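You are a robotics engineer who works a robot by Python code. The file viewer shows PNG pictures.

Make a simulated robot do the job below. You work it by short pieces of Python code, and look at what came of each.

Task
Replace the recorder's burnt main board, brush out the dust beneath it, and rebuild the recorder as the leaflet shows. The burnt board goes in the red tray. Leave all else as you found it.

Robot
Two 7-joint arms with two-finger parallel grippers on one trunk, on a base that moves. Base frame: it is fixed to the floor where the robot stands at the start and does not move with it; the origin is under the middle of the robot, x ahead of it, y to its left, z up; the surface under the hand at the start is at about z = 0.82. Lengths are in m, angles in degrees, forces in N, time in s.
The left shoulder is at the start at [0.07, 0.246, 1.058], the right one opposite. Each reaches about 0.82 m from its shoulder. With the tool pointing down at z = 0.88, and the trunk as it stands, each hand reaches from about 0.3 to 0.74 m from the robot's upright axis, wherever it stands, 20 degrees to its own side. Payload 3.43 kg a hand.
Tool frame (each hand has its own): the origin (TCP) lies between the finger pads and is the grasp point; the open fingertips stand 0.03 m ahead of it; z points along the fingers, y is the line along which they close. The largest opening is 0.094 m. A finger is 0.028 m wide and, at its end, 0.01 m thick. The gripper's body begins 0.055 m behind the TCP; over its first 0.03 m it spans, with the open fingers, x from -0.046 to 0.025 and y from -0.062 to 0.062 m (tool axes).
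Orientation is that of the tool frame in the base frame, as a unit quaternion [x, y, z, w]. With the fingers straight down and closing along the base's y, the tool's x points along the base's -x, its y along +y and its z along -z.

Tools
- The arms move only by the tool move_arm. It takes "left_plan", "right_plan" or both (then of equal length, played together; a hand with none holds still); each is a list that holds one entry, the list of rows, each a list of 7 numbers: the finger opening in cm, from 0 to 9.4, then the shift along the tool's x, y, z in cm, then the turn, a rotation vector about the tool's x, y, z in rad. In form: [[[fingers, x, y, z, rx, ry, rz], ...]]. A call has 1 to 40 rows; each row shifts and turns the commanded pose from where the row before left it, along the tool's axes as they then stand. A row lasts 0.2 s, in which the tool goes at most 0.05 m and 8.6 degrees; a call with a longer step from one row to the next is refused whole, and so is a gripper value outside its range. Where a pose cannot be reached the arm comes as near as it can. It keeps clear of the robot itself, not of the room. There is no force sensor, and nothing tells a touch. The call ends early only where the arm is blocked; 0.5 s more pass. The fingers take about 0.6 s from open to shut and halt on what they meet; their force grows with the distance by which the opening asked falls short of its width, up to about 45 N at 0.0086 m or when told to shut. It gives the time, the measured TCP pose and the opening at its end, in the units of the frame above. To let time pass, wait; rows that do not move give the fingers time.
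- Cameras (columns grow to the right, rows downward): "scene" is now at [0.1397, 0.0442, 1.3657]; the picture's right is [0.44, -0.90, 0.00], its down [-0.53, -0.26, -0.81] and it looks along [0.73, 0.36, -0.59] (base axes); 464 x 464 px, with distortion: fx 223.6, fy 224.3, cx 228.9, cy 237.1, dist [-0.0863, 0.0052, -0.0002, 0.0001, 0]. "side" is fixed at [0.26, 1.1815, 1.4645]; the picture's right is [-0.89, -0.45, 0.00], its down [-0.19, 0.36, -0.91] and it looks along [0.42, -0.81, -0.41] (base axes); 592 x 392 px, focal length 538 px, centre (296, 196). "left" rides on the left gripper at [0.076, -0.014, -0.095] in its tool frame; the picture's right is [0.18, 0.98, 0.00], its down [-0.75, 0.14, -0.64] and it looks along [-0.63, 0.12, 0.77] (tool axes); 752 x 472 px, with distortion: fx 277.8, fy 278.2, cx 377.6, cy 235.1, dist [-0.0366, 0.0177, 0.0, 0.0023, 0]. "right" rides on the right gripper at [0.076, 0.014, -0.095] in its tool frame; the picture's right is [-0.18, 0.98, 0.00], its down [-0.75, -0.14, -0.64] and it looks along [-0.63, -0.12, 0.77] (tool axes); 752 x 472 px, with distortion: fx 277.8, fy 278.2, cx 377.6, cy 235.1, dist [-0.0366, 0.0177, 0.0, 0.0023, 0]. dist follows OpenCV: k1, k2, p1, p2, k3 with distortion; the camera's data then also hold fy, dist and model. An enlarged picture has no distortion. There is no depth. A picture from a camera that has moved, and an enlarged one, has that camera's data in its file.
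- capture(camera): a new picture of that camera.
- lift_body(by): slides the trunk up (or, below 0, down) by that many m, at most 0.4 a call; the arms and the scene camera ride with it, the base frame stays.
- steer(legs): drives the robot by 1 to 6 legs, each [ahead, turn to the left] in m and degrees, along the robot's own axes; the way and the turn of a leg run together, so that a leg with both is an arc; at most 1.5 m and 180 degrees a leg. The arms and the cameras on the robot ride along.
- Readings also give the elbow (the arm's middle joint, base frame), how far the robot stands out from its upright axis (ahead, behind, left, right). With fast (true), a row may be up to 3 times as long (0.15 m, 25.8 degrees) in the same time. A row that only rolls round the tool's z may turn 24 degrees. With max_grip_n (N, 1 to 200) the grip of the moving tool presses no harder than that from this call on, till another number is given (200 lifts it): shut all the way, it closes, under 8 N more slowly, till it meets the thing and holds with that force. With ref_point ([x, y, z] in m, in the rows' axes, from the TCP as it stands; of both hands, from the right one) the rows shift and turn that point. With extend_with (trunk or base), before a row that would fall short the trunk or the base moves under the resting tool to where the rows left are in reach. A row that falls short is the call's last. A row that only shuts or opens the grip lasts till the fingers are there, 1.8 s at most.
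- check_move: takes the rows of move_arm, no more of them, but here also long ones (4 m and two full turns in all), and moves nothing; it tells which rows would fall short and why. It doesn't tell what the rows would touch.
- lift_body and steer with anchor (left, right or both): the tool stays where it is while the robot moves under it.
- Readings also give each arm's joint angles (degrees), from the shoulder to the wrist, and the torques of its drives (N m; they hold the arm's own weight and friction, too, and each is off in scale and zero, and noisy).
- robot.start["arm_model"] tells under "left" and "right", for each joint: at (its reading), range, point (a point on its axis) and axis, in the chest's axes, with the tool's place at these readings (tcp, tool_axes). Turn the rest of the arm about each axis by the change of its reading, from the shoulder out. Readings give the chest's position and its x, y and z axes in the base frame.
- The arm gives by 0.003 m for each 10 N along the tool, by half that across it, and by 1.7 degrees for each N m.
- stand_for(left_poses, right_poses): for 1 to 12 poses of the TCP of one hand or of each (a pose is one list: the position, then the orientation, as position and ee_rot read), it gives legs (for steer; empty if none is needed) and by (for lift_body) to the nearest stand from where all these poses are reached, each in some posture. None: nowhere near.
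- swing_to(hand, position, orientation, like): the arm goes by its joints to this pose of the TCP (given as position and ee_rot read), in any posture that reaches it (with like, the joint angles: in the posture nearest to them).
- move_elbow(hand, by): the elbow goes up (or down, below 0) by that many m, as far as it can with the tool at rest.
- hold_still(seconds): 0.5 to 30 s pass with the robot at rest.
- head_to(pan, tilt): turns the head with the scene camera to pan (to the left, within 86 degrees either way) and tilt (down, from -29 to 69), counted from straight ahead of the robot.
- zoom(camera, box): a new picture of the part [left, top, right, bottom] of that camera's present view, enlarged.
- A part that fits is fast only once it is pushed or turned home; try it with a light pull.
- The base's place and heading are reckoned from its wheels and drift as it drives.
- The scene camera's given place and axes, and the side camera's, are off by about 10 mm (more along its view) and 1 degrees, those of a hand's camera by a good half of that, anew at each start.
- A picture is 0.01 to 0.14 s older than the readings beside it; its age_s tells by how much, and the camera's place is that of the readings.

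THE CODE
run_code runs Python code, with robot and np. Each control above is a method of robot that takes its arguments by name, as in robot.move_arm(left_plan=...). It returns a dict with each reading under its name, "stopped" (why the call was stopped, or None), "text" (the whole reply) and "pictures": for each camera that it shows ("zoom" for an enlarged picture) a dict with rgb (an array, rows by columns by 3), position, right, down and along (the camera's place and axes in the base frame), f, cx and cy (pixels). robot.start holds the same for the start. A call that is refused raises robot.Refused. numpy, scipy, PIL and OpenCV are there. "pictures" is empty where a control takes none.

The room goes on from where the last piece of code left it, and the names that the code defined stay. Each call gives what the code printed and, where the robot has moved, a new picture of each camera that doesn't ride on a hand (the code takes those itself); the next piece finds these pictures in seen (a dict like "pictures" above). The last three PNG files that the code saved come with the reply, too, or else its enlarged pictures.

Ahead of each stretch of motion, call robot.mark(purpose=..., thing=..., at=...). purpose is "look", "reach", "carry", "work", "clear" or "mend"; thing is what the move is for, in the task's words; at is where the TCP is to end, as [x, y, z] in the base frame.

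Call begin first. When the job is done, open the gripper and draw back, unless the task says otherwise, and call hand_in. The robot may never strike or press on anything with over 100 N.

Request:
begin()

```text
The code runs in /workdir/runs/start0.
t: 0.0
left_position: [0.3827, 0.3932, 1.0344]
left_ee_rot: [0.0, 1.0, 0.0, 0.001]
left_width: 0.0939
left_joint angles: [169.6, -16.4, -36.2, 116.0, 43.4, -78.6, -21.3]
left_joint torques: [7.74, -1.55, -3.01, -6.19, -0.02, -0.01, -0.02]
left_elbow: [0.1445, 0.1812, 1.3307]
right_position: [0.5614, -0.0466, 1.0541]
right_ee_rot: [0.001, 1.0, 0.0, 0.0]
right_width: 0.094
right_joint angles: [132.4, 6.1, 52.2, 63.6, 108.0, 105.0, -171.9]
right_joint torques: [16.1, 3.5, 6.0, -6.03, -0.2, 0.14, 0.14]
right_elbow: [0.2983, -0.2519, 1.2379]
trunk travel left (down, up): [-0.638, 0.202]
robot x, y, heading: [-0.0027, -0.0002, 0.1]
stands out: [0.613, 0.272, 0.455, 0.333]
chest position: [0.0013, 0.0007, 1.0575]
chest axes: [[1.0, 0.0, -0.0001], [0.0, 1.0, -0.0001], [0.0001, 0.0001, 1.0]]
head pan, tilt: [26.2, 36.0]
at 0 s; pictures: scene, side
```

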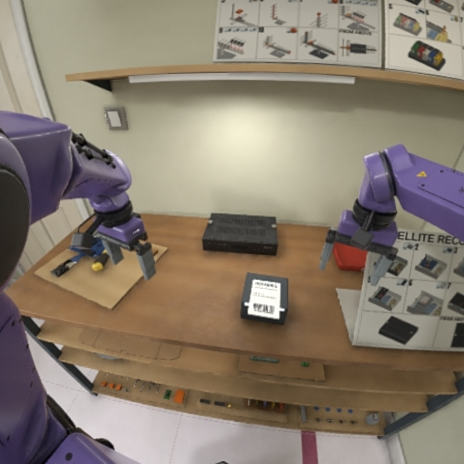

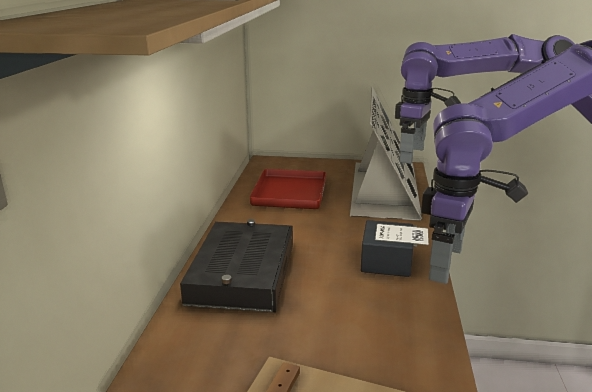

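```python
from PIL import Image
import cv2, json
print(robot.start.keys())
def save(p,name):
    Image.fromarray(p['rgb']).save(name)
def Z(cam,box,name):
    r=robot.zoom(camera=cam,box=box); p=r['pictures']['zoom']; save(p,name); return p
z1=Z('scene',[340,210,464,360],'a.png')
z2=Z('scene',[180,190,320,330],'b.png')
z3=Z('scene',[20,200,180,330],'c.png')
print({k:v for k,v in z1.items() if k!='rgb'}, z1['rgb'].shape)
print({k:v for k,v in robot.start['pictures']['scene'].items() if k!='rgb'})
print(robot.start['arm_model'])
```

```text
dict_keys(['stopped', 'text', 't', 'left_position', 'left_ee_rot', 'left_width', 'left_joint angles', 'left_joint torques', 'left_elbow', 'right_position', 'right_ee_rot', 'right_width', 'right_joint angles', 'right_joint torques', 'right_elbow', 'trunk travel left (down, up)', 'robot x, y, heading', 'stands out', 'chest position', 'chest axes', 'head pan, tilt', 'pictures', 'arm_model'])
{'position': array([0.1397, 0.0442, 1.3657]), 'right': array([ 0.4419, -0.897 ,  0.    ]), 'down': array([-0.5276, -0.2599, -0.8088]), 'along': array([ 0.7255,  0.3574, -0.5882]), 'f': 595.8, 'cx': -287.0, 'cy': 80.7, 'age_s': 0.023} (464, 464, 3)
{'position': array([0.1397, 0.0442, 1.3657]), 'right': array([ 0.4419, -0.897 ,  0.    ]), 'down': array([-0.5276, -0.2599, -0.8088]), 'along': array([ 0.7255,  0.3574, -0.5882]), 'f': 223.6, 'cx': 228.9, 'cy': 237.1, 'fy': 224.3, 'dist': array([-0.0863,  0.0052, -0.0002,  0.0001,  0.    ]), 'model': 'radial', 'age_s': 0.023}
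{'left': {'at': [169.6, -16.37, -36.17, 116.02, 43.38, -78.64, -21.31], 'range': [[-66.0, 170.0], [-23.0, 147.0], [-147.0, 147.0], [2.0, 144.0], [-164.0, 164.0], [-164.0, 164.0], [-172.0, 172.0]], 'point': [[0.0699, 0.177, 0.0001], [0.0699, 0.2462, 0.0001], [0.0849, 0.2217, 0.0821], [0.1444, 0.1814, 0.2739], [0.2309, 0.2489, 0.2567], [0.382, 0.3928, 0.1662], [0.3821, 0.3928, 0.1112]], 'axis': [[0.0, -1.0, -0.0001], [-0.9836, 0.0, 0.1804], [-0.1731, 0.282, -0.9437], [-0.5395, 0.7745, 0.3304], [-0.6646, -0.6326, 0.3977], [0.3146, -0.8068, 0.5001], [-0.0002, -0.0001, 1.0]], 'slides': [False, False, False, False, False, False, False], 'tcp': [0.3821, 0.3928, -0.0238], 'tool_axes': [[-1.0, 0.0, -0.0002], [0.0, 1.0, 0.0001], [0.0002, 0.0001, -1.0]]}, 'right': {'at': [132.45, 6.07, 52.24, 63.58, 108.0, 105.01, -171.88], 'range': [[-66.0, 170.0], [-23.0, 147.0], [-147.0, 147.0], [2.0, 144.0], [-164.0, 164.0], [-164.0, 164.0], [-172.0, 172.0]], 'point': [[0.0699, -0.1771, 0.0001], [0.0699, -0.2464, 0.0001], [0.1336, -0.2555, 0.0584], [0.2964, -0.2537, 0.1827], [0.3901, -0.1965, 0.1998], [0.5611, -0.0471, 0.1872], [0.5611, -0.0471, 0.1322]], 'axis': [[0.0, -1.0, -0.0001], [0.675, 0.0001, -0.7378], [0.7337, -0.1058, 0.6712], [-0.4859, 0.6088, 0.6271], [0.7518, 0.657, -0.0554], [-0.1211, 0.8577, -0.4998], [0.0002, 0.0005, -1.0]], 'slides': [False, False, False, False, False, False, False], 'tcp': [0.5611, -0.047, -0.0028], 'tool_axes': [[-1.0, 0.0013, -0.0002], [0.0013, 1.0, 0.0005], [0.0002, 0.0005, -1.0]]}}
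at 0 s; pictures: a.png, b.png, c.png
```

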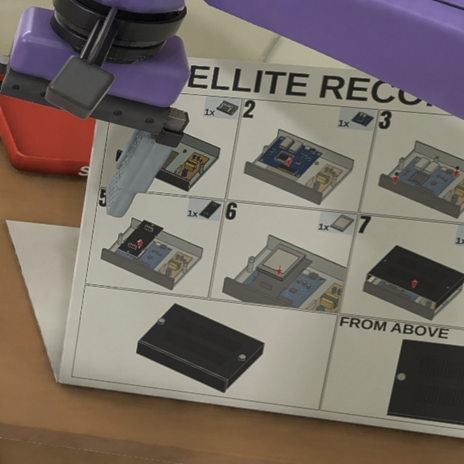

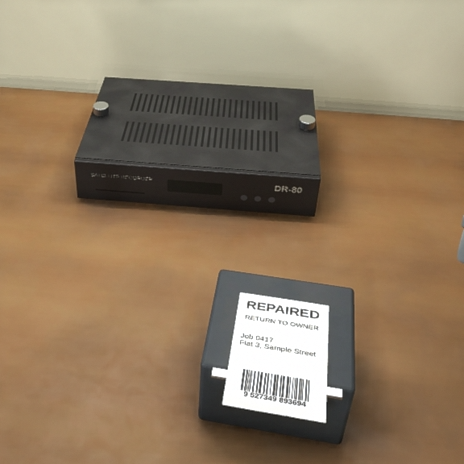

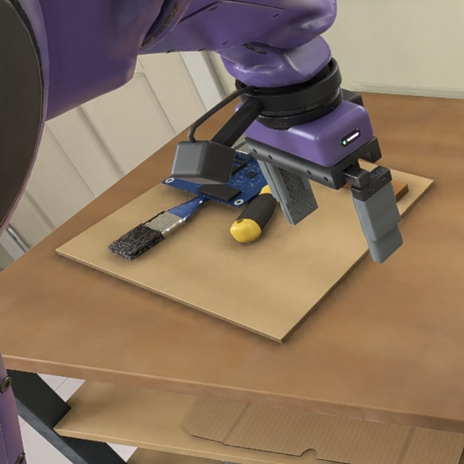

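```python
def C(cam,name=None):
    r=robot.capture(camera=cam); p=r['pictures'][cam]
    if name: save(p,name)
    return p
pl=C('left','a.png'); pr=C('right','b.png')
z=Z('side',[150,130,450,392],'c.png')
for p in (pl,pr,z): print({k:v for k,v in p.items() if k!='rgb'})
```

```text
{'position': array([0.3063, 0.3794, 1.1291]), 'right': array([-1.850e-01,  9.827e-01, -7.000e-04]), 'down': array([0.7524, 0.1421, 0.6432]), 'along': array([ 0.6322,  0.1184, -0.7657]), 'f': 277.8, 'cx': 377.6, 'cy': 235.1, 'fy': 278.2, 'dist': array([-0.0366,  0.0177,  0.    ,  0.0023,  0.    ]), 'model': 'radial', 'age_s': 0.043}
{'position': array([ 0.4852, -0.0321,  1.1496]), 'right': array([ 0.1854,  0.9827, -0.002 ]), 'down': array([ 0.7539, -0.1409,  0.6417]), 'along': array([ 0.6303, -0.1205, -0.767 ]), 'f': 277.8, 'cx': 377.6, 'cy': 235.1, 'fy': 278.2, 'dist': array([-0.0366,  0.0177,  0.    ,  0.0023,  0.    ]), 'model': 'radial', 'age_s': 0.023}
{'position': array([0.26  , 1.1815, 1.4645]), 'right': array([-0.8905, -0.4549,  0.    ]), 'down': array([-0.1857,  0.3635, -0.9129]), 'along': array([ 0.4153, -0.813 , -0.4082]), 'f': 805.7, 'cx': 290.0, 'cy': 98.7, 'age_s': 0.04}
at 0 s; pictures: a.png, b.png, c.png
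```

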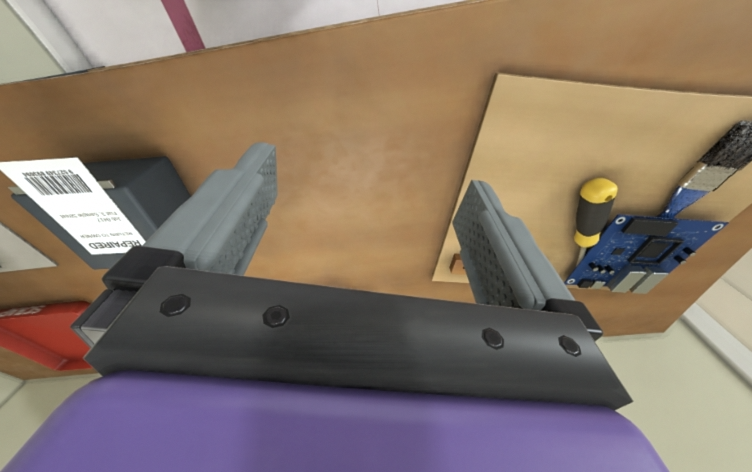

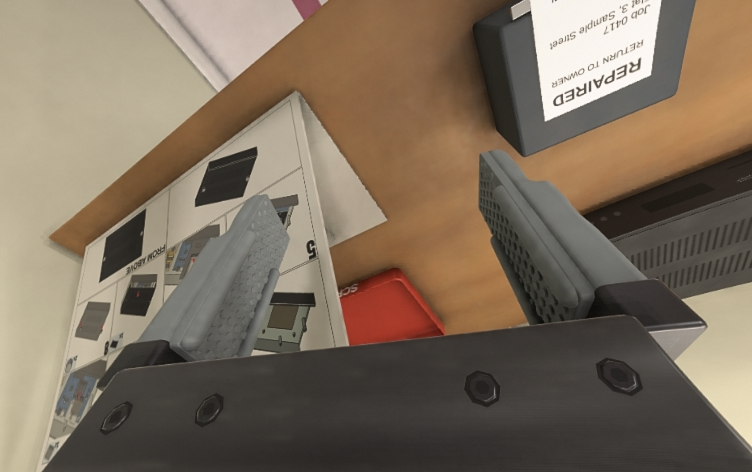

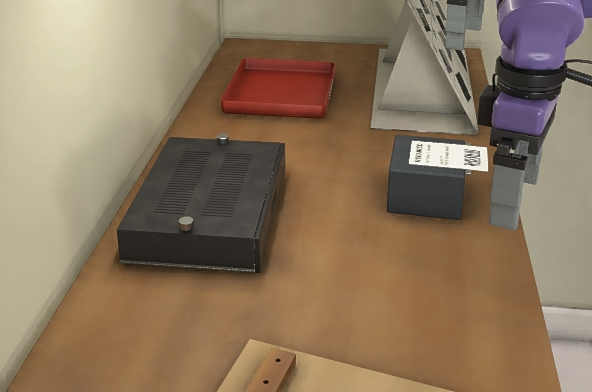

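```python
robot.mark(purpose="look", thing="leaflet", at=[0.5614,-0.0466,1.0541])
r=robot.head_to(pan=-12,tilt=36)
print(r['text'])
p=C('scene','a.png')
```

```text
t: 1.4
left_position: [0.3827, 0.3931, 1.0344]
left_ee_rot: [0.0, 1.0, 0.0, 0.001]
left_width: 0.0939
left_joint angles: [169.6, -16.4, -36.2, 116.0, 43.4, -78.6, -21.3]
left_joint torques: [8.17, -1.52, -2.53, -6.01, 0.03, 0.04, -0.05]
left_elbow: [0.1445, 0.1812, 1.3307]
right_position: [0.5614, -0.0466, 1.0541]
right_ee_rot: [0.001, 1.0, 0.0, 0.0]
right_width: 0.094
right_joint angles: [132.4, 6.1, 52.2, 63.6, 108.0, 105.0, -171.9]
right_joint torques: [15.77, 3.68, 5.76, -6.26, -0.19, 0.16, 0.16]
right_elbow: [0.2983, -0.2519, 1.2379]
trunk travel left (down, up): [-0.638, 0.202]
robot x, y, heading: [-0.0027, -0.0002, 0.1]
stands out: [0.613, 0.272, 0.455, 0.333]
chest position: [0.0014, 0.0007, 1.0575]
chest axes: [[1.0, 0.0, -0.0001], [0.0, 1.0, -0.0001], [0.0001, 0.0001, 1.0]]
head pan, tilt: [-11.9, 36.0]
at 1 s; pictures: scene, side, a.png
```

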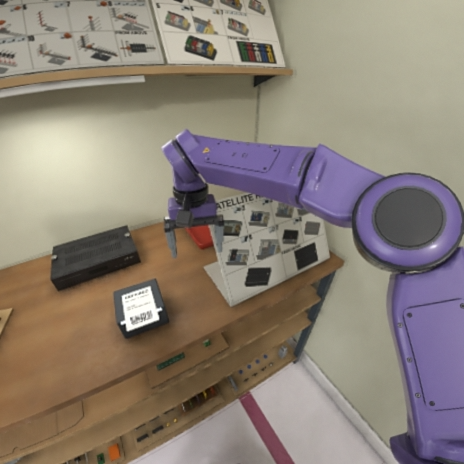

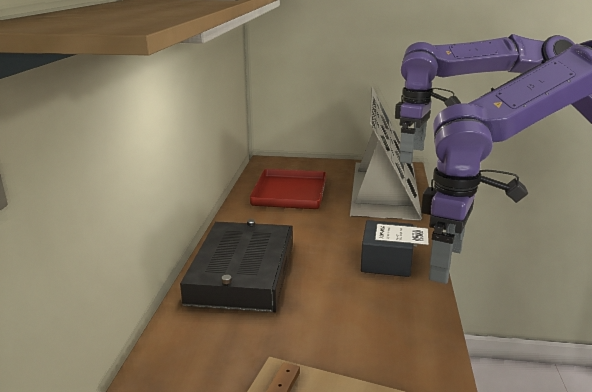

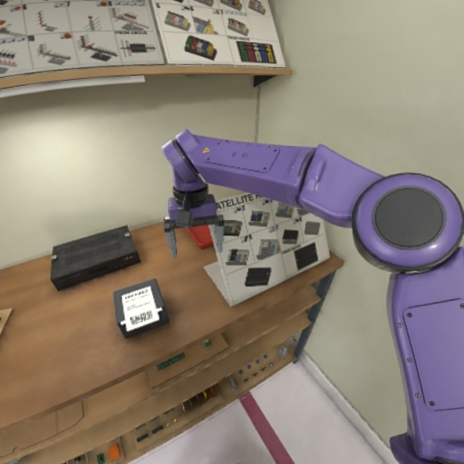

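```python
def ZZ(cam,box,name,s=2,rot=None):
    r=robot.zoom(camera=cam,box=box); p=r['pictures']['zoom']
    im=Image.fromarray(p['rgb']); 
    im=im.resize((int(im.width*s),int(im.height*s)),Image.BICUBIC)
    if rot: im=im.rotate(rot,expand=True,resample=Image.BICUBIC)
    im.save(name); return p
ZZ('scene',[210,185,340,315],'a.png')
ZZ('scene',[210,195,287,272],'b.png')
ZZ('scene',[260,190,337,267],'c.png');
```

```text
at 1 s; pictures: a.png, b.png, c.png
```

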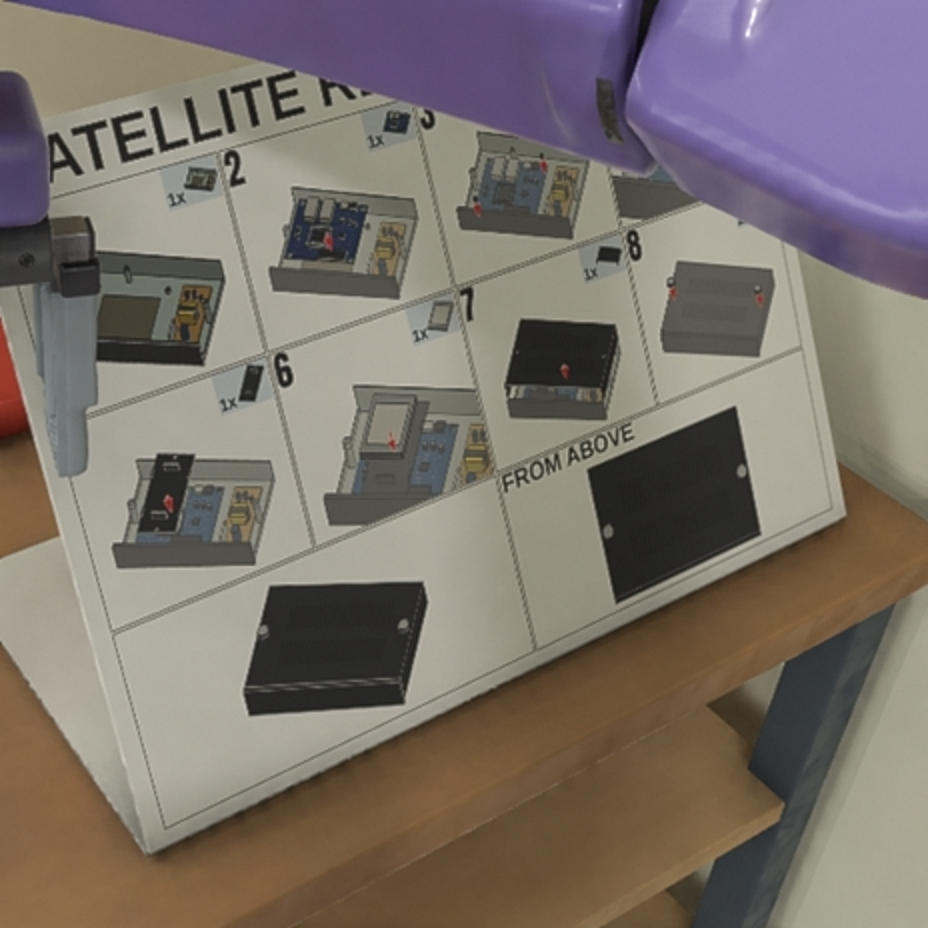

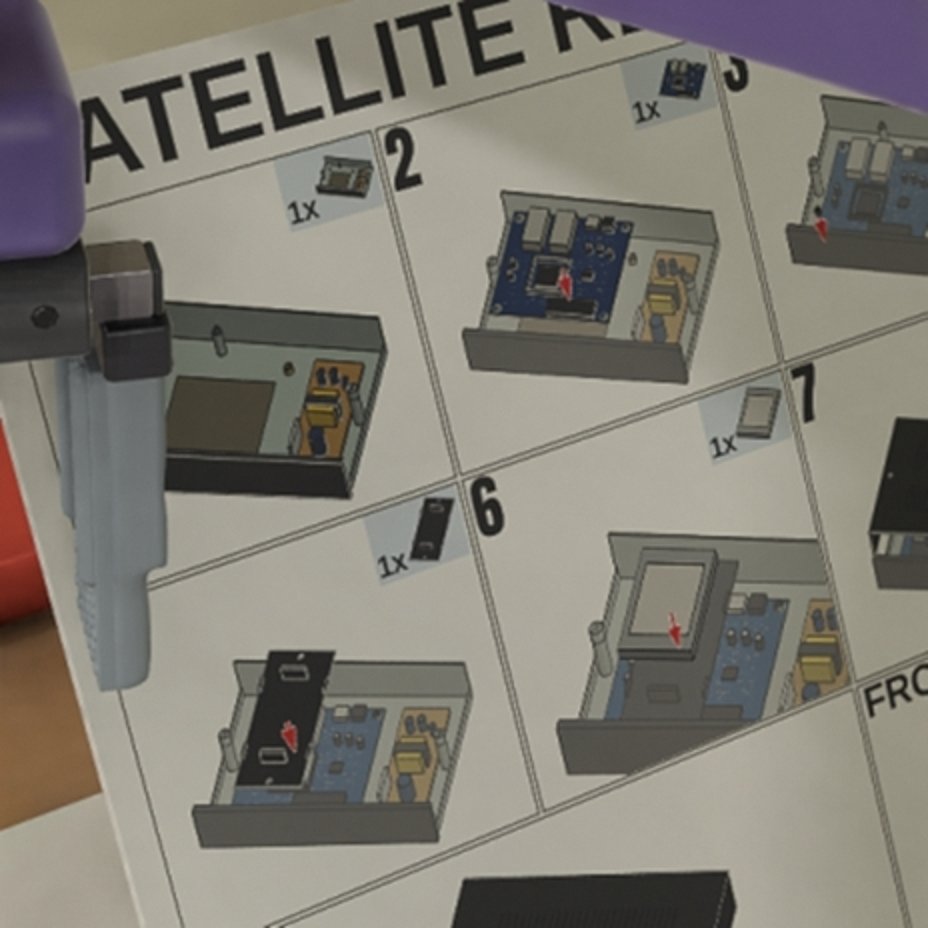

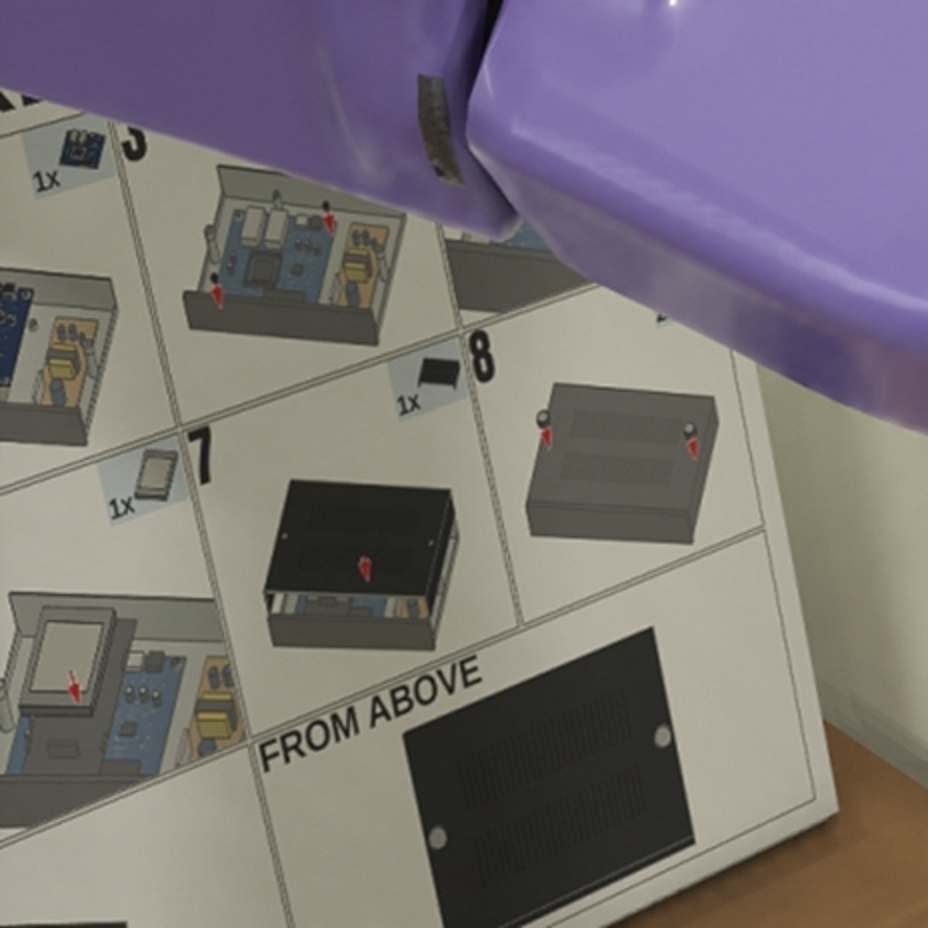

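```python
ZZ('right',[30,290,210,470],'a.png',s=1.5,rot=180)
ZZ('left',[540,100,752,320],'b.png',s=1.7,rot=180)
ZZ('right',[160,130,380,370],'c.png',s=1.5,rot=180);
```

```text
at 1 s; pictures: a.png, b.png, c.png
```

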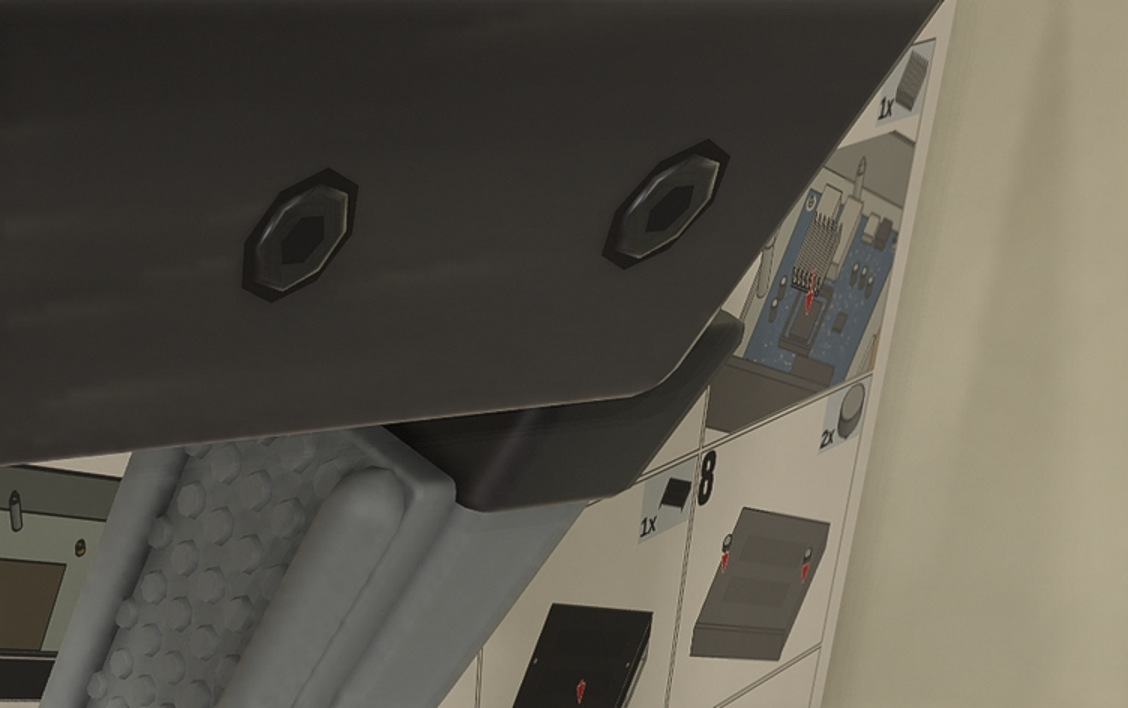

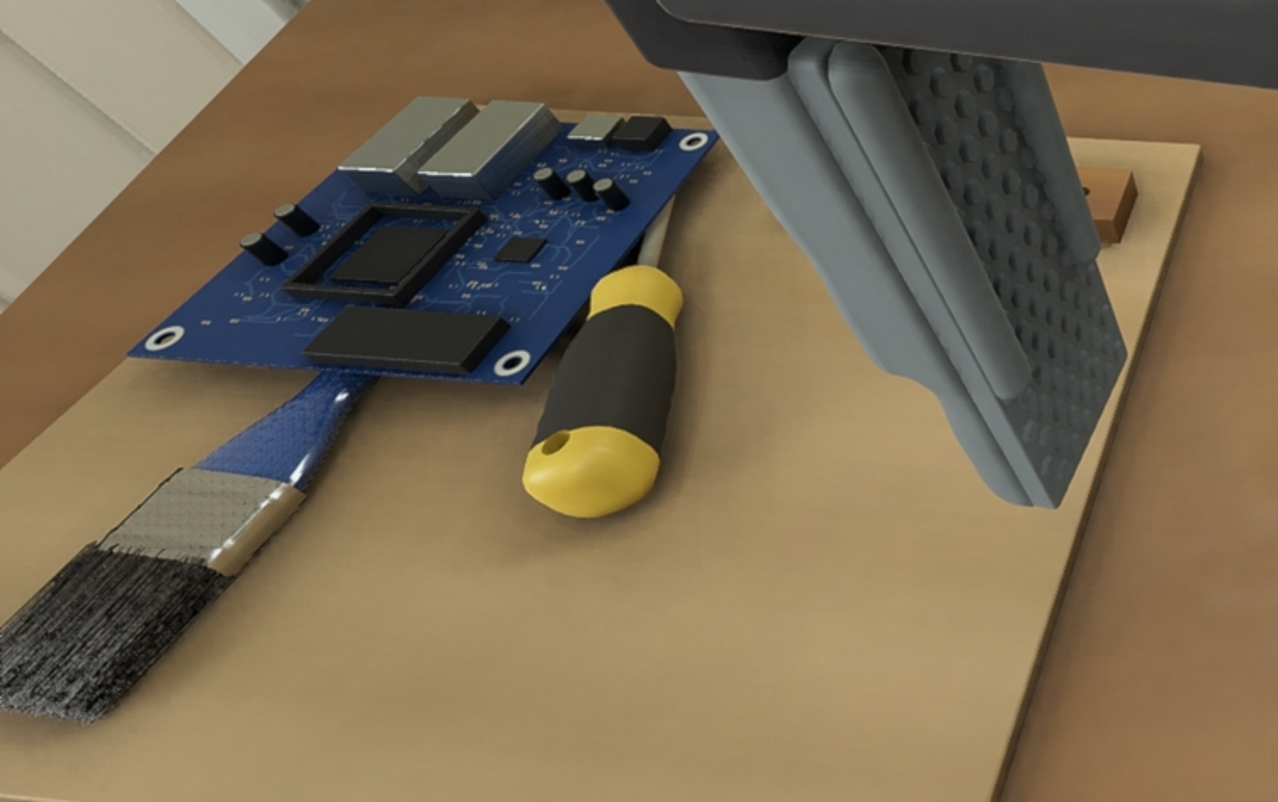

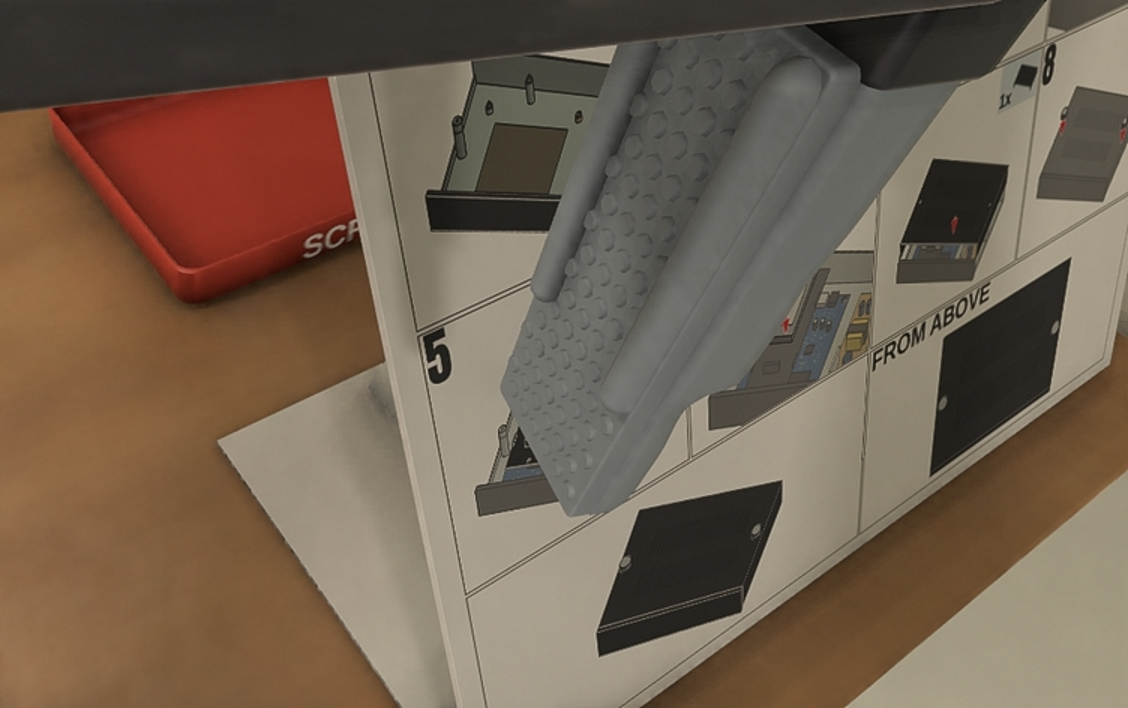

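```python
from scipy.spatial.transform import Rotation as Rot
np.set_printoptions(precision=4,suppress=True,linewidth=150)
def Kof(p):
    return np.array([[p['f'],0,p['cx']],[0,p.get('fy',p['f']),p['cy']],[0,0,1.]])
def Rof(p):
    R=np.stack([p['right'],p['down'],p['along']],1); u,s,vt=np.linalg.svd(R); return u@vt
def ray(p,uv):
    uv=np.array(uv,float).reshape(-1,1,2)
    d=p.get('dist',None)
    n=cv2.undistortPoints(uv,Kof(p),None if d is None else np.array(d,float)).reshape(-1,2)
    v=np.c_[n,np.ones(len(n))]@Rof(p).T
    return v/np.linalg.norm(v,axis=1,keepdims=True)
def onz(p,uv,z):
    v=ray(p,uv); o=np.array(p['position']); t=(z-o[2])/v[:,2]
    return (o+v*t[:,None]).squeeze()
def proj(p,X):
    X=np.array(X,float).reshape(-1,3); c=(X-p['position'])@Rof(p)
    d=p.get('dist',None)
    uv,_=cv2.projectPoints(c,np.zeros(3),np.zeros(3),Kof(p),np.zeros(5) if d is None else np.array(d,float))
    return uv.reshape(-1,2).squeeze()
def tri(obs):
    A=np.zeros((3,3));b=np.zeros(3);L=[]
    for p,uv in obs:
        v=ray(p,uv)[0];o=np.array(p['position']);M=np.eye(3)-np.outer(v,v);A+=M;b+=M@o;L.append((M,o))
    X=np.linalg.solve(A,b); return X,np.array([np.linalg.norm(M@(X-o)) for M,o in L])
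def ortho(p,z,x0,x1,y0,y1,res=0.001,grid=0.05):
    # picture up = +x, left = +y
    xs=np.arange(x1,x0,-res); ys=np.arange(y1,y0,-res)
    X,Y=np.meshgrid(xs,ys,indexing='ij')
    P=np.c_[X.ravel(),Y.ravel(),np.full(X.size,z)]
    c=(P-p['position'])@Rof(p)
    x=c[:,0]/c[:,2];y=c[:,1]/c[:,2]; r2=x*x+y*y
    d=p.get('dist',None)
    if d is not None:
        k1,k2,p1,p2,k3=d; rad=1+k1*r2+k2*r2*r2
        x,y=x*rad+2*p1*x*y+p2*(r2+2*x*x), y*rad+p1*(r2+2*y*y)+2*p2*x*y
    u=x*p['f']+p['cx']; v=y*p.get('fy',p['f'])+p['cy']
    bad=(c[:,2]<0.01)|(r2>6); u[bad]=-10
    im=cv2.remap(p['rgb'],u.reshape(X.shape).astype(np.float32),v.reshape(X.shape).astype(np.float32),cv2.INTER_CUBIC)
    im=np.ascontiguousarray(im)
    if grid:
        ov=im.copy()
        for g in np.arange(np.ceil(x0/grid-1e-6)*grid,x1,grid):
            i=int(round((x1-g)/res)); cv2.line(ov,(0,i),(im.shape[1],i),(0,255,255),1); cv2.putText(im,'%.3f'%g,(2,i-2),0,0.4,(255,255,0),1); cv2.putText(ov,'%.3f'%g,(2,i-2),0,0.4,(255,255,0),1)
        for g in np.arange(np.ceil(y0/grid-1e-6)*grid,y1,grid):
            i=int(round((y1-g)/res)); cv2.line(ov,(i,0),(i,im.shape[0]),(0,255,255),1); cv2.putText(im,'%.3f'%g,(i+2,12),0,0.4,(255,255,0),1); cv2.putText(ov,'%.3f'%g,(i+2,12),0,0.4,(255,255,0),1)
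        im=cv2.addWeighted(im,0.72,ov,0.28,0)
    return im
s0=robot.start['pictures']['scene']; sd0=robot.start['pictures']['side']; s1=C('scene')
Image.fromarray(ortho(s0,0.82,0.1,1.15,-0.6,1.1,0.0015,0.1)).save('a.png')
Image.fromarray(ortho(s1,0.82,0.1,1.15,-0.6,1.1,0.0015,0.1)).save('b.png')
Image.fromarray(ortho(sd0,0.82,0.1,1.15,-0.6,1.1,0.0015,0.1)).save('c.png')
```

```text
at 1 s; pictures: a.png, b.png, c.png
```

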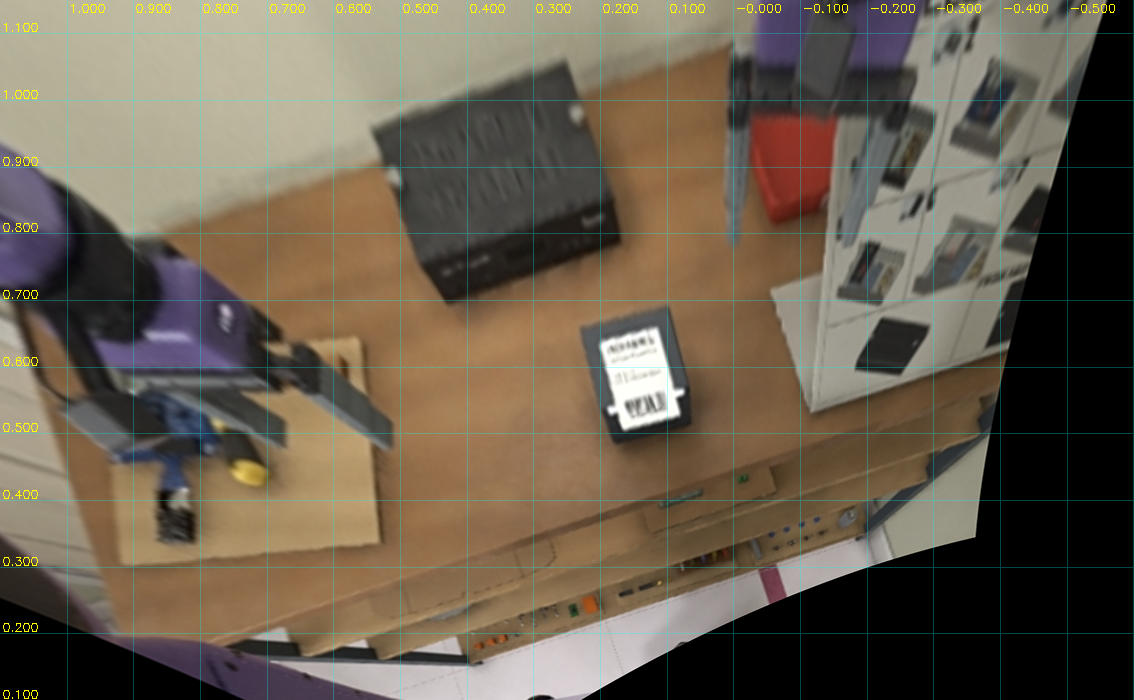

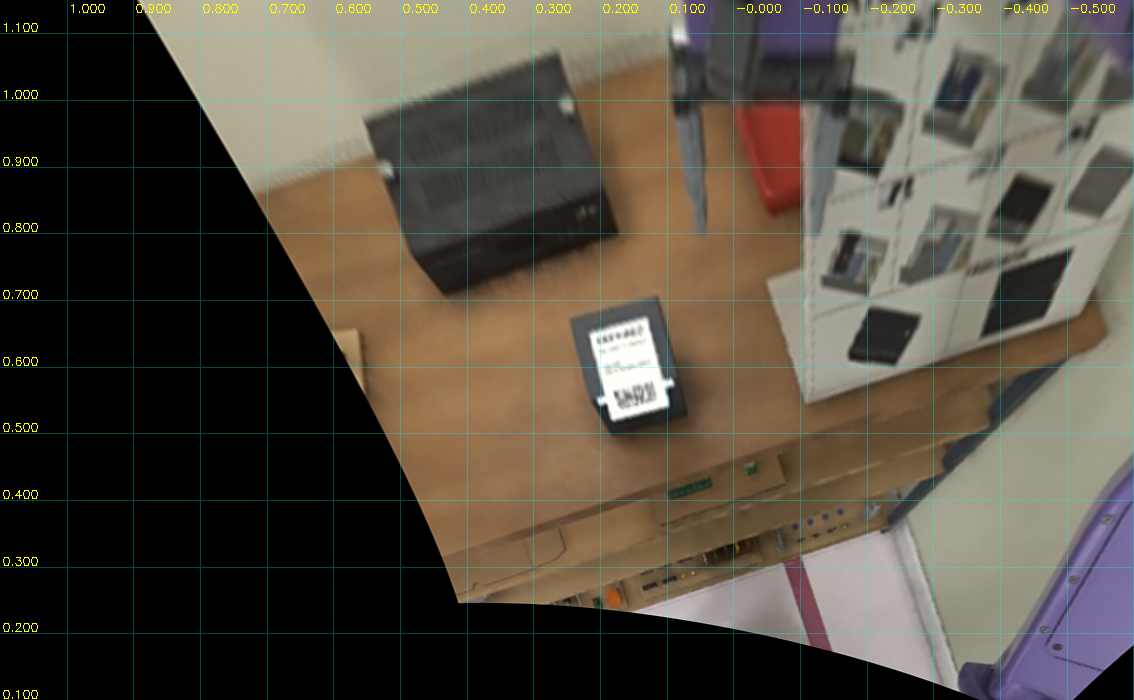

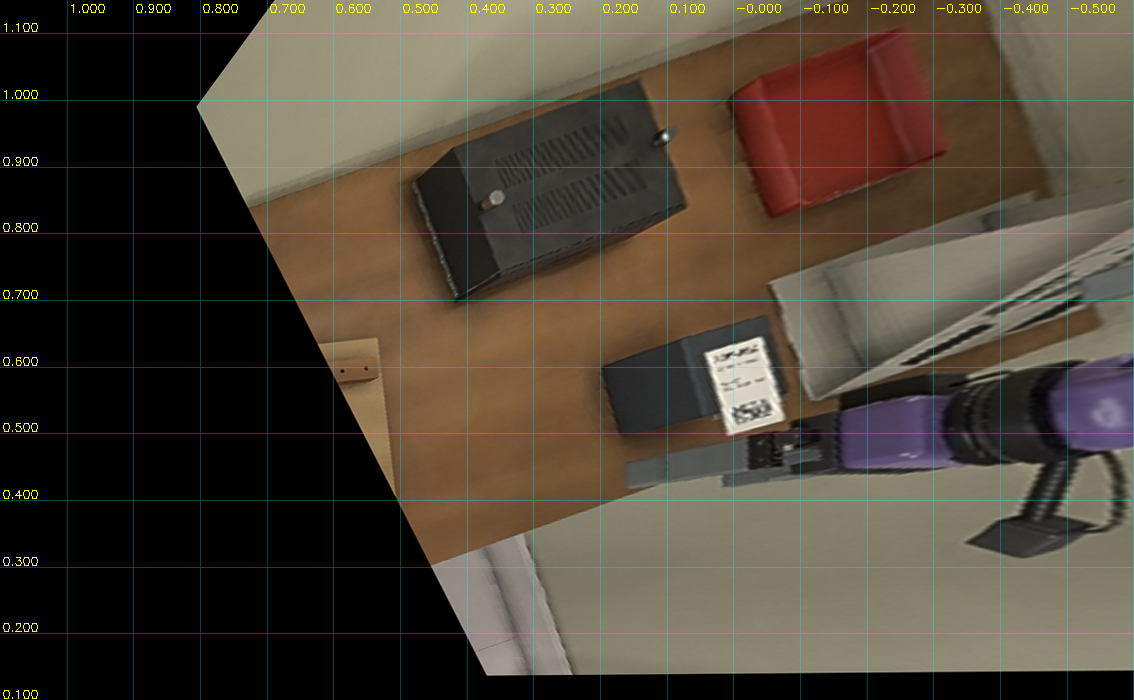

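```python
za=ZZ('side',[170,215,300,320],'a.png',s=2)
zb=ZZ('scene',[45,212,145,312],'b.png',s=2)
zc=ZZ('side',[215,330,320,392],'c.png',s=1.5)
```

```text
at 1 s; pictures: a.png, b.png, c.png
```

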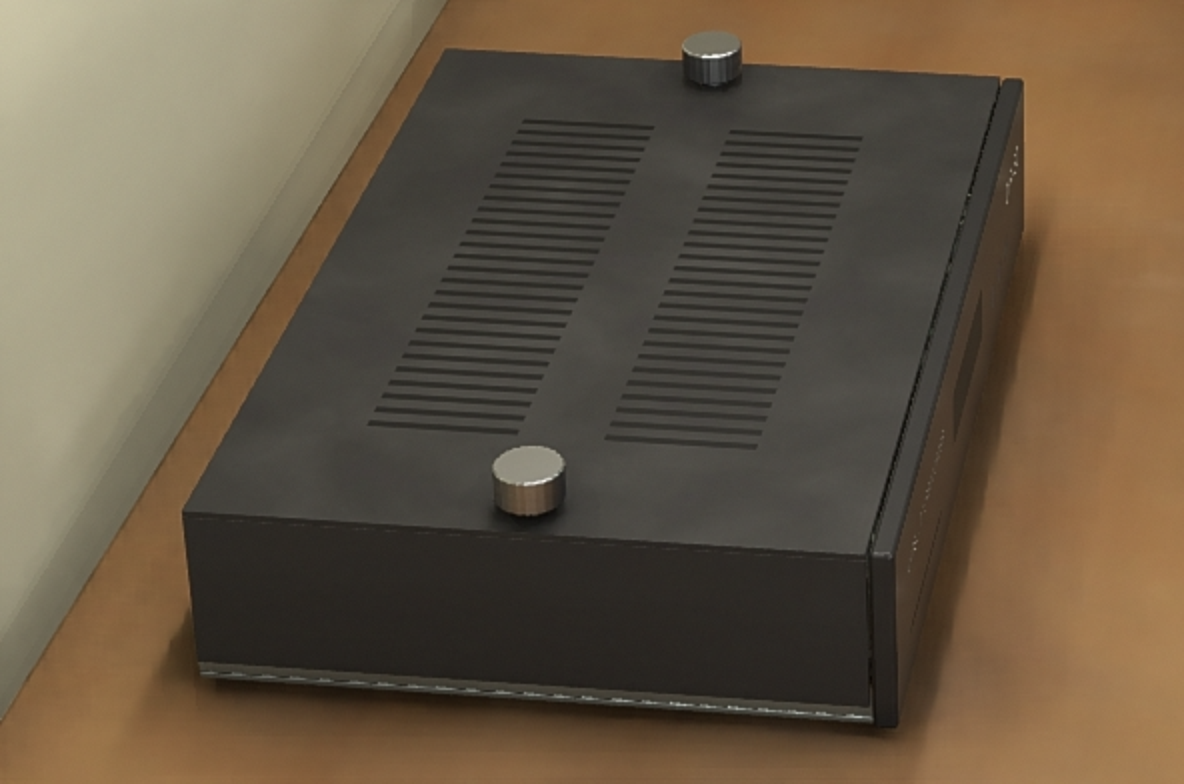

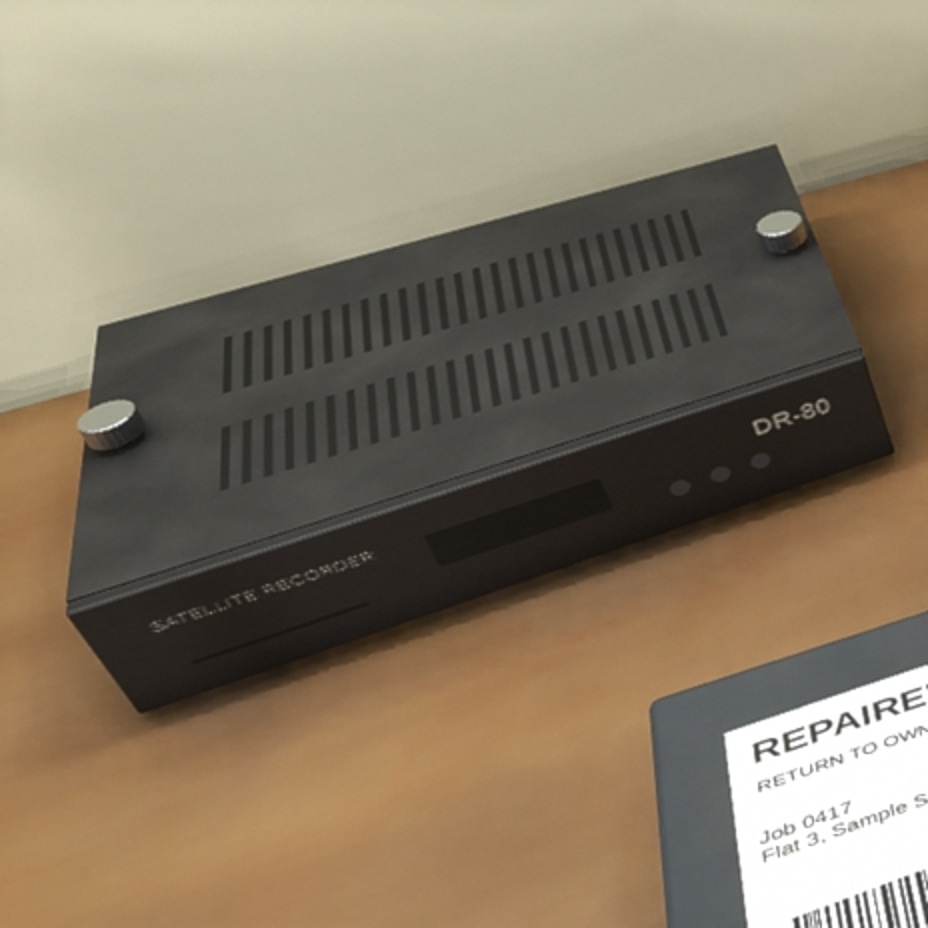

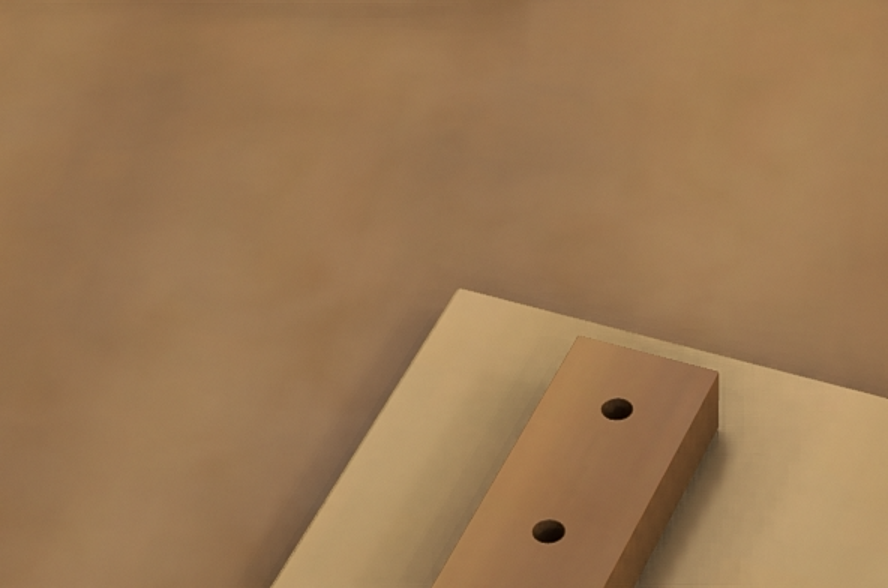

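```python
def u(pt,s=2): return ((pt[0]+0.5)/s-0.5,(pt[1]+0.5)/s-0.5)
pts={'BLT':((184,512),(99,326)),'BRT':((446,48),(777,145)),'FLT':((893,553),(68,612)),'FRT':((1023,80),(863,358)),'SL':((529,465),(107,416)),'SR':((712,44),(780,223)),'FLB':((897,726),(141,712))}
G={}
for k,(a,b) in pts.items():
    G[k],e=tri([(za,u(a)),(zb,u(b))]); print(k,G[k],e)
print(np.linalg.norm(G['SL']-G['SR']),np.linalg.norm(G['BLT']-G['BRT']),np.linalg.norm(G['BLT']-G['FLT']))
d=G['SL']-G['SR']; print(np.degrees(np.arctan2(-d[0],d[1])))
print(onz(zc,[u((617,409),1.5),u((548,531),1.5),u((578,337),1.5),u((718,372),1.5)],0.84))
# kinematic model
AM=robot.start['arm_model']
def fk(hand,q):
    m=AM[hand]; R=np.array(m['tool_axes']).T; p=np.array(m['tcp']); pts=[]
    for i in range(6,-1,-1):
        a=np.array(m['axis'][i]); a/=np.linalg.norm(a); r=Rot.from_rotvec(a*np.radians(q[i]-m['at'][i])).as_matrix(); o=np.array(m['point'][i])
        p=o+r@(p-o); R=r@R; pts=[o]+[o+r@(x-o) for x in pts]
    return p,R,pts
for h in ('left','right'):
    p,R,pp=fk(h,[0]*7); print(h,p,R,np.array(pp))
```

```text
BLT [0.8713 0.4877 0.8794] [0.0037 0.0037]
BRT [0.9669 0.2301 0.8771] [0.0027 0.0027]
FLT [0.693  0.4242 0.8814] [0.0022 0.0022]
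FRT [0.7872 0.1686 0.8782] [0.0016 0.0016]
SL [0.7897 0.4459 0.8928] [0.0028 0.0028]
SR [0.8766 0.2117 0.8907] [0.0024 0.0024]
FLB [0.6929 0.4242 0.8276] [0.0024 0.0024]
0.24981287006384778 0.2747543356049322 0.1893503993143335
20.345055340971047
[[0.5865 0.5715 0.84  ]
 [0.5829 0.6062 0.84  ]
 [0.6029 0.5571 0.84  ]
 [0.5736 0.5534 0.84  ]]
left [ 0.0701  0.2462 -0.8139] [[-1.     -0.      0.0002]
 [-0.      1.     -0.    ]
 [-0.0002 -0.     -1.    ]] [[ 0.0699  0.177   0.0001]
 [ 0.0699  0.2462  0.0001]
 [ 0.0699  0.2462 -0.0868]
 [ 0.0403  0.2463 -0.2894]
 [ 0.07    0.2462 -0.3965]
 [ 0.07    0.2463 -0.6239]
 [ 0.0701  0.2462 -0.6789]]
right [ 0.07   -0.2462 -0.8139] [[-1.      0.0001  0.0001]
 [ 0.0001  1.      0.    ]
 [-0.0001  0.     -1.    ]] [[ 0.0699 -0.1771  0.0001]
 [ 0.0699 -0.2464  0.0001]
 [ 0.0699 -0.2463 -0.0867]
 [ 0.0403 -0.2463 -0.2894]
 [ 0.07   -0.2463 -0.3965]
 [ 0.07   -0.2463 -0.6239]
 [ 0.07   -0.2462 -0.6789]]
at 1 s; pictures: none, as the robot has not moved
```

```python
TH=np.radians(20.3)
eu=np.array([np.cos(TH),np.sin(TH),0]); ev=np.array([-np.sin(TH),np.cos(TH),0]); ez=np.array([0,0,1.])
def W(u_,v_,z): return u_*eu+v_*ev+z*ez
def B(X): X=np.array(X); return np.stack([X@eu,X@ev,X@ez],-1)
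for k in G: print(k,B(G[k]))
def Rdown(yaw):  # yaw deg: 0 => tool x along -X base
    return Rot.from_euler('z',yaw,degrees=True).as_matrix()@np.diag([-1.,1,-1])
def pose(p,R): return list(map(float,p))+list(map(float,Rot.from_matrix(R).as_quat()))
for nm,kw in {'both screws':dict(left_poses=[pose(G['SL'],Rdown(20))],right_poses=[pose(G['SR'],Rdown(20))]),
  'left both':dict(left_poses=[pose(G['SL'],Rdown(20)),pose(G['SR'],Rdown(20))]),
  'left both+mat':dict(left_poses=[pose(G['SL'],Rdown(20)),pose(G['SR'],Rdown(20)),pose([0.586,0.6,0.87],Rdown(20)),pose(W(0.97,0.0,1.0),Rdown(20))]),
  'right both':dict(right_poses=[pose(G['SL'],Rdown(20)),pose(G['SR'],Rdown(20))]),
  }.items():
    try:
        r=robot.stand_for(**kw); print(nm,r['text'])
    except Exception as e: print(nm,e)
print(B(onz(s0,[(385,437),(92,392)],0.0)))
print(B(onz(s1,[(297,360)],0.0)))
print(B(onz(s0,[(20,313),(120,333),(240,352),(350,362),(460,368)],0.82)))
ZZ('scene',[150,280,350,464],'a.png',s=2);
```

```text
BLT [0.9864 0.1551 0.8794]
BRT [ 0.9867 -0.1196  0.8771]
FLT [0.7971 0.1574 0.8814]
FRT [ 0.7968 -0.115   0.8782]
SL [0.8954 0.1442 0.8928]
SR [ 0.8956 -0.1056  0.8907]
FLB [0.7971 0.1575 0.8276]
both screws legs: None
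by: None
left both legs: [[0.15, 0.0], [0.0, -30.0]]
by: 0.0
left both+mat legs: None
by: None
right both legs: [[0.15, 0.0], [0.0, 90.0]]
by: 0.0
[[ 0.4223 -0.7565  0.    ]
 [ 0.483   0.7934  0.    ]]
[ 0.4355 -0.7486  0.    ]
[[ 0.439   0.6603  0.82  ]
 [ 0.4296  0.3156  0.82  ]
 [ 0.4173 -0.0064  0.82  ]
 [ 0.4119 -0.2749  0.82  ]
 [ 0.399  -0.5631  0.82  ]]
at 1 s; pictures: scene, side, a.png
```

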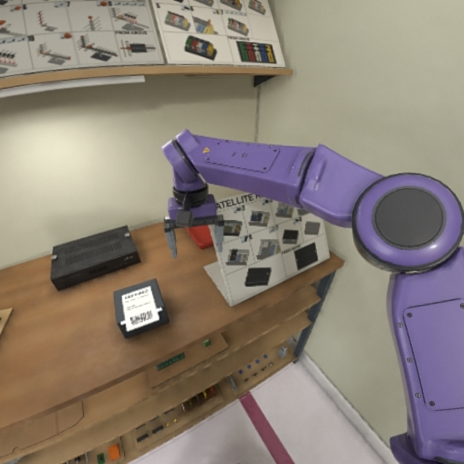

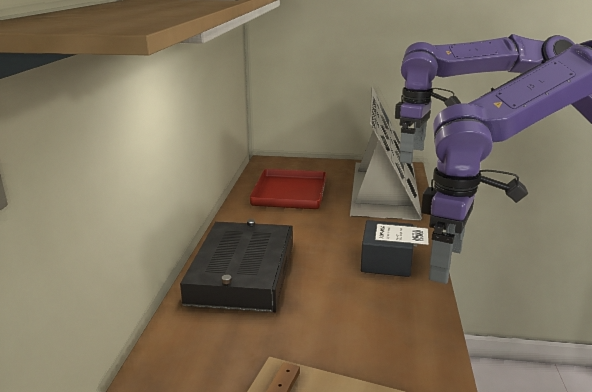

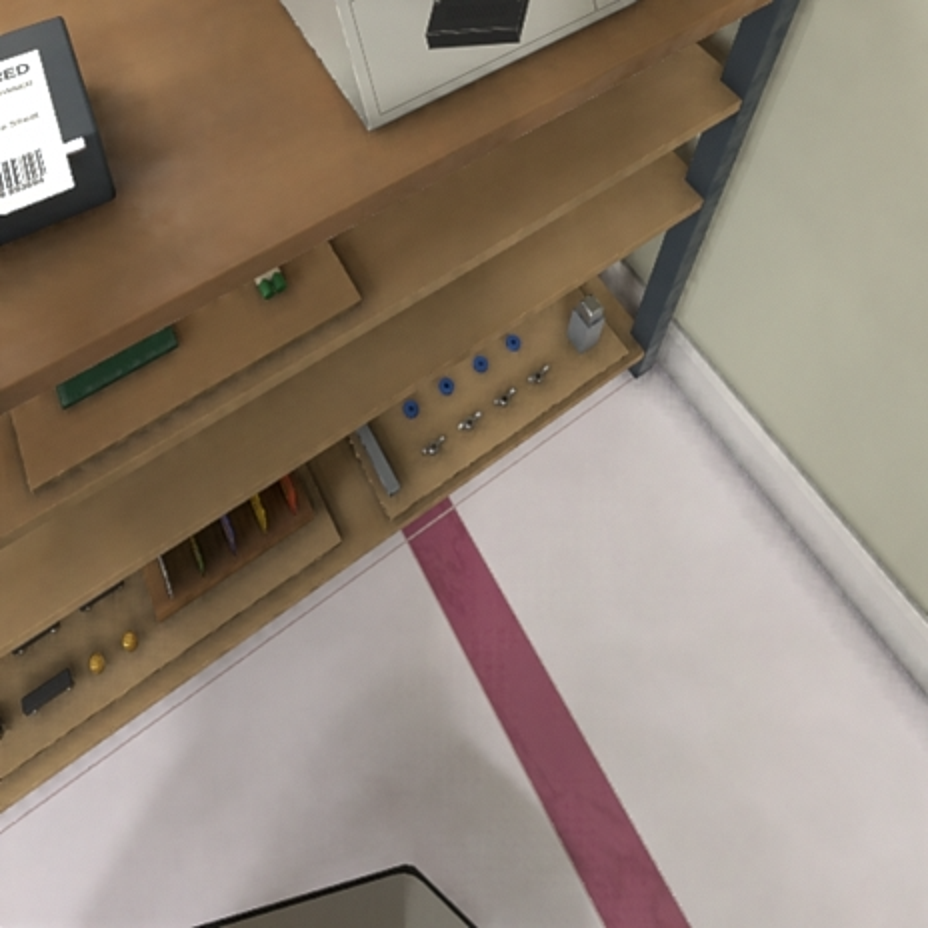

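```python
X,e=tri([(s0,(66,81)),(sd0,(148,53))]); print('shelf',B(X),e)
X,e=tri([(s0,(129,82)),(sd0,(203,42))]); print('lamp',B(X),e)
zq=robot.zoom(camera='scene',box=[150,280,350,464])['pictures']['zoom']
for z in (0.2,0.3,0.4,0.5): print(z,onz(zq,[u((410,868)),u((200,926)),u((472,926))],z))
ZZ('side',[100,0,300,130],'a.png',s=1.5)
ZZ('side',[150,130,330,250],'b.png',s=1.5)
zl=ZZ('left',[560,160,752,310],'c.png',s=1.7)
```

```text
shelf [0.8419 0.548  1.3864] [0.0012 0.0012]
lamp [0.8488 0.3501 1.3687] [0.0022 0.0022]
0.2 [[ 0.2496 -0.0848  0.2   ]
 [ 0.2545  0.0938  0.2   ]
 [ 0.2079 -0.1272  0.2   ]]
0.3 [[ 0.2409 -0.0793  0.3   ]
 [ 0.2453  0.084   0.3   ]
 [ 0.2027 -0.118   0.3   ]]
0.4 [[ 0.2321 -0.0738  0.4   ]
 [ 0.2362  0.0742  0.4   ]
 [ 0.1976 -0.1089  0.4   ]]
0.5 [[ 0.2234 -0.0683  0.5   ]
 [ 0.227   0.0644  0.5   ]
 [ 0.1924 -0.0997  0.5   ]]
at 1 s; pictures: a.png, b.png, c.png
```

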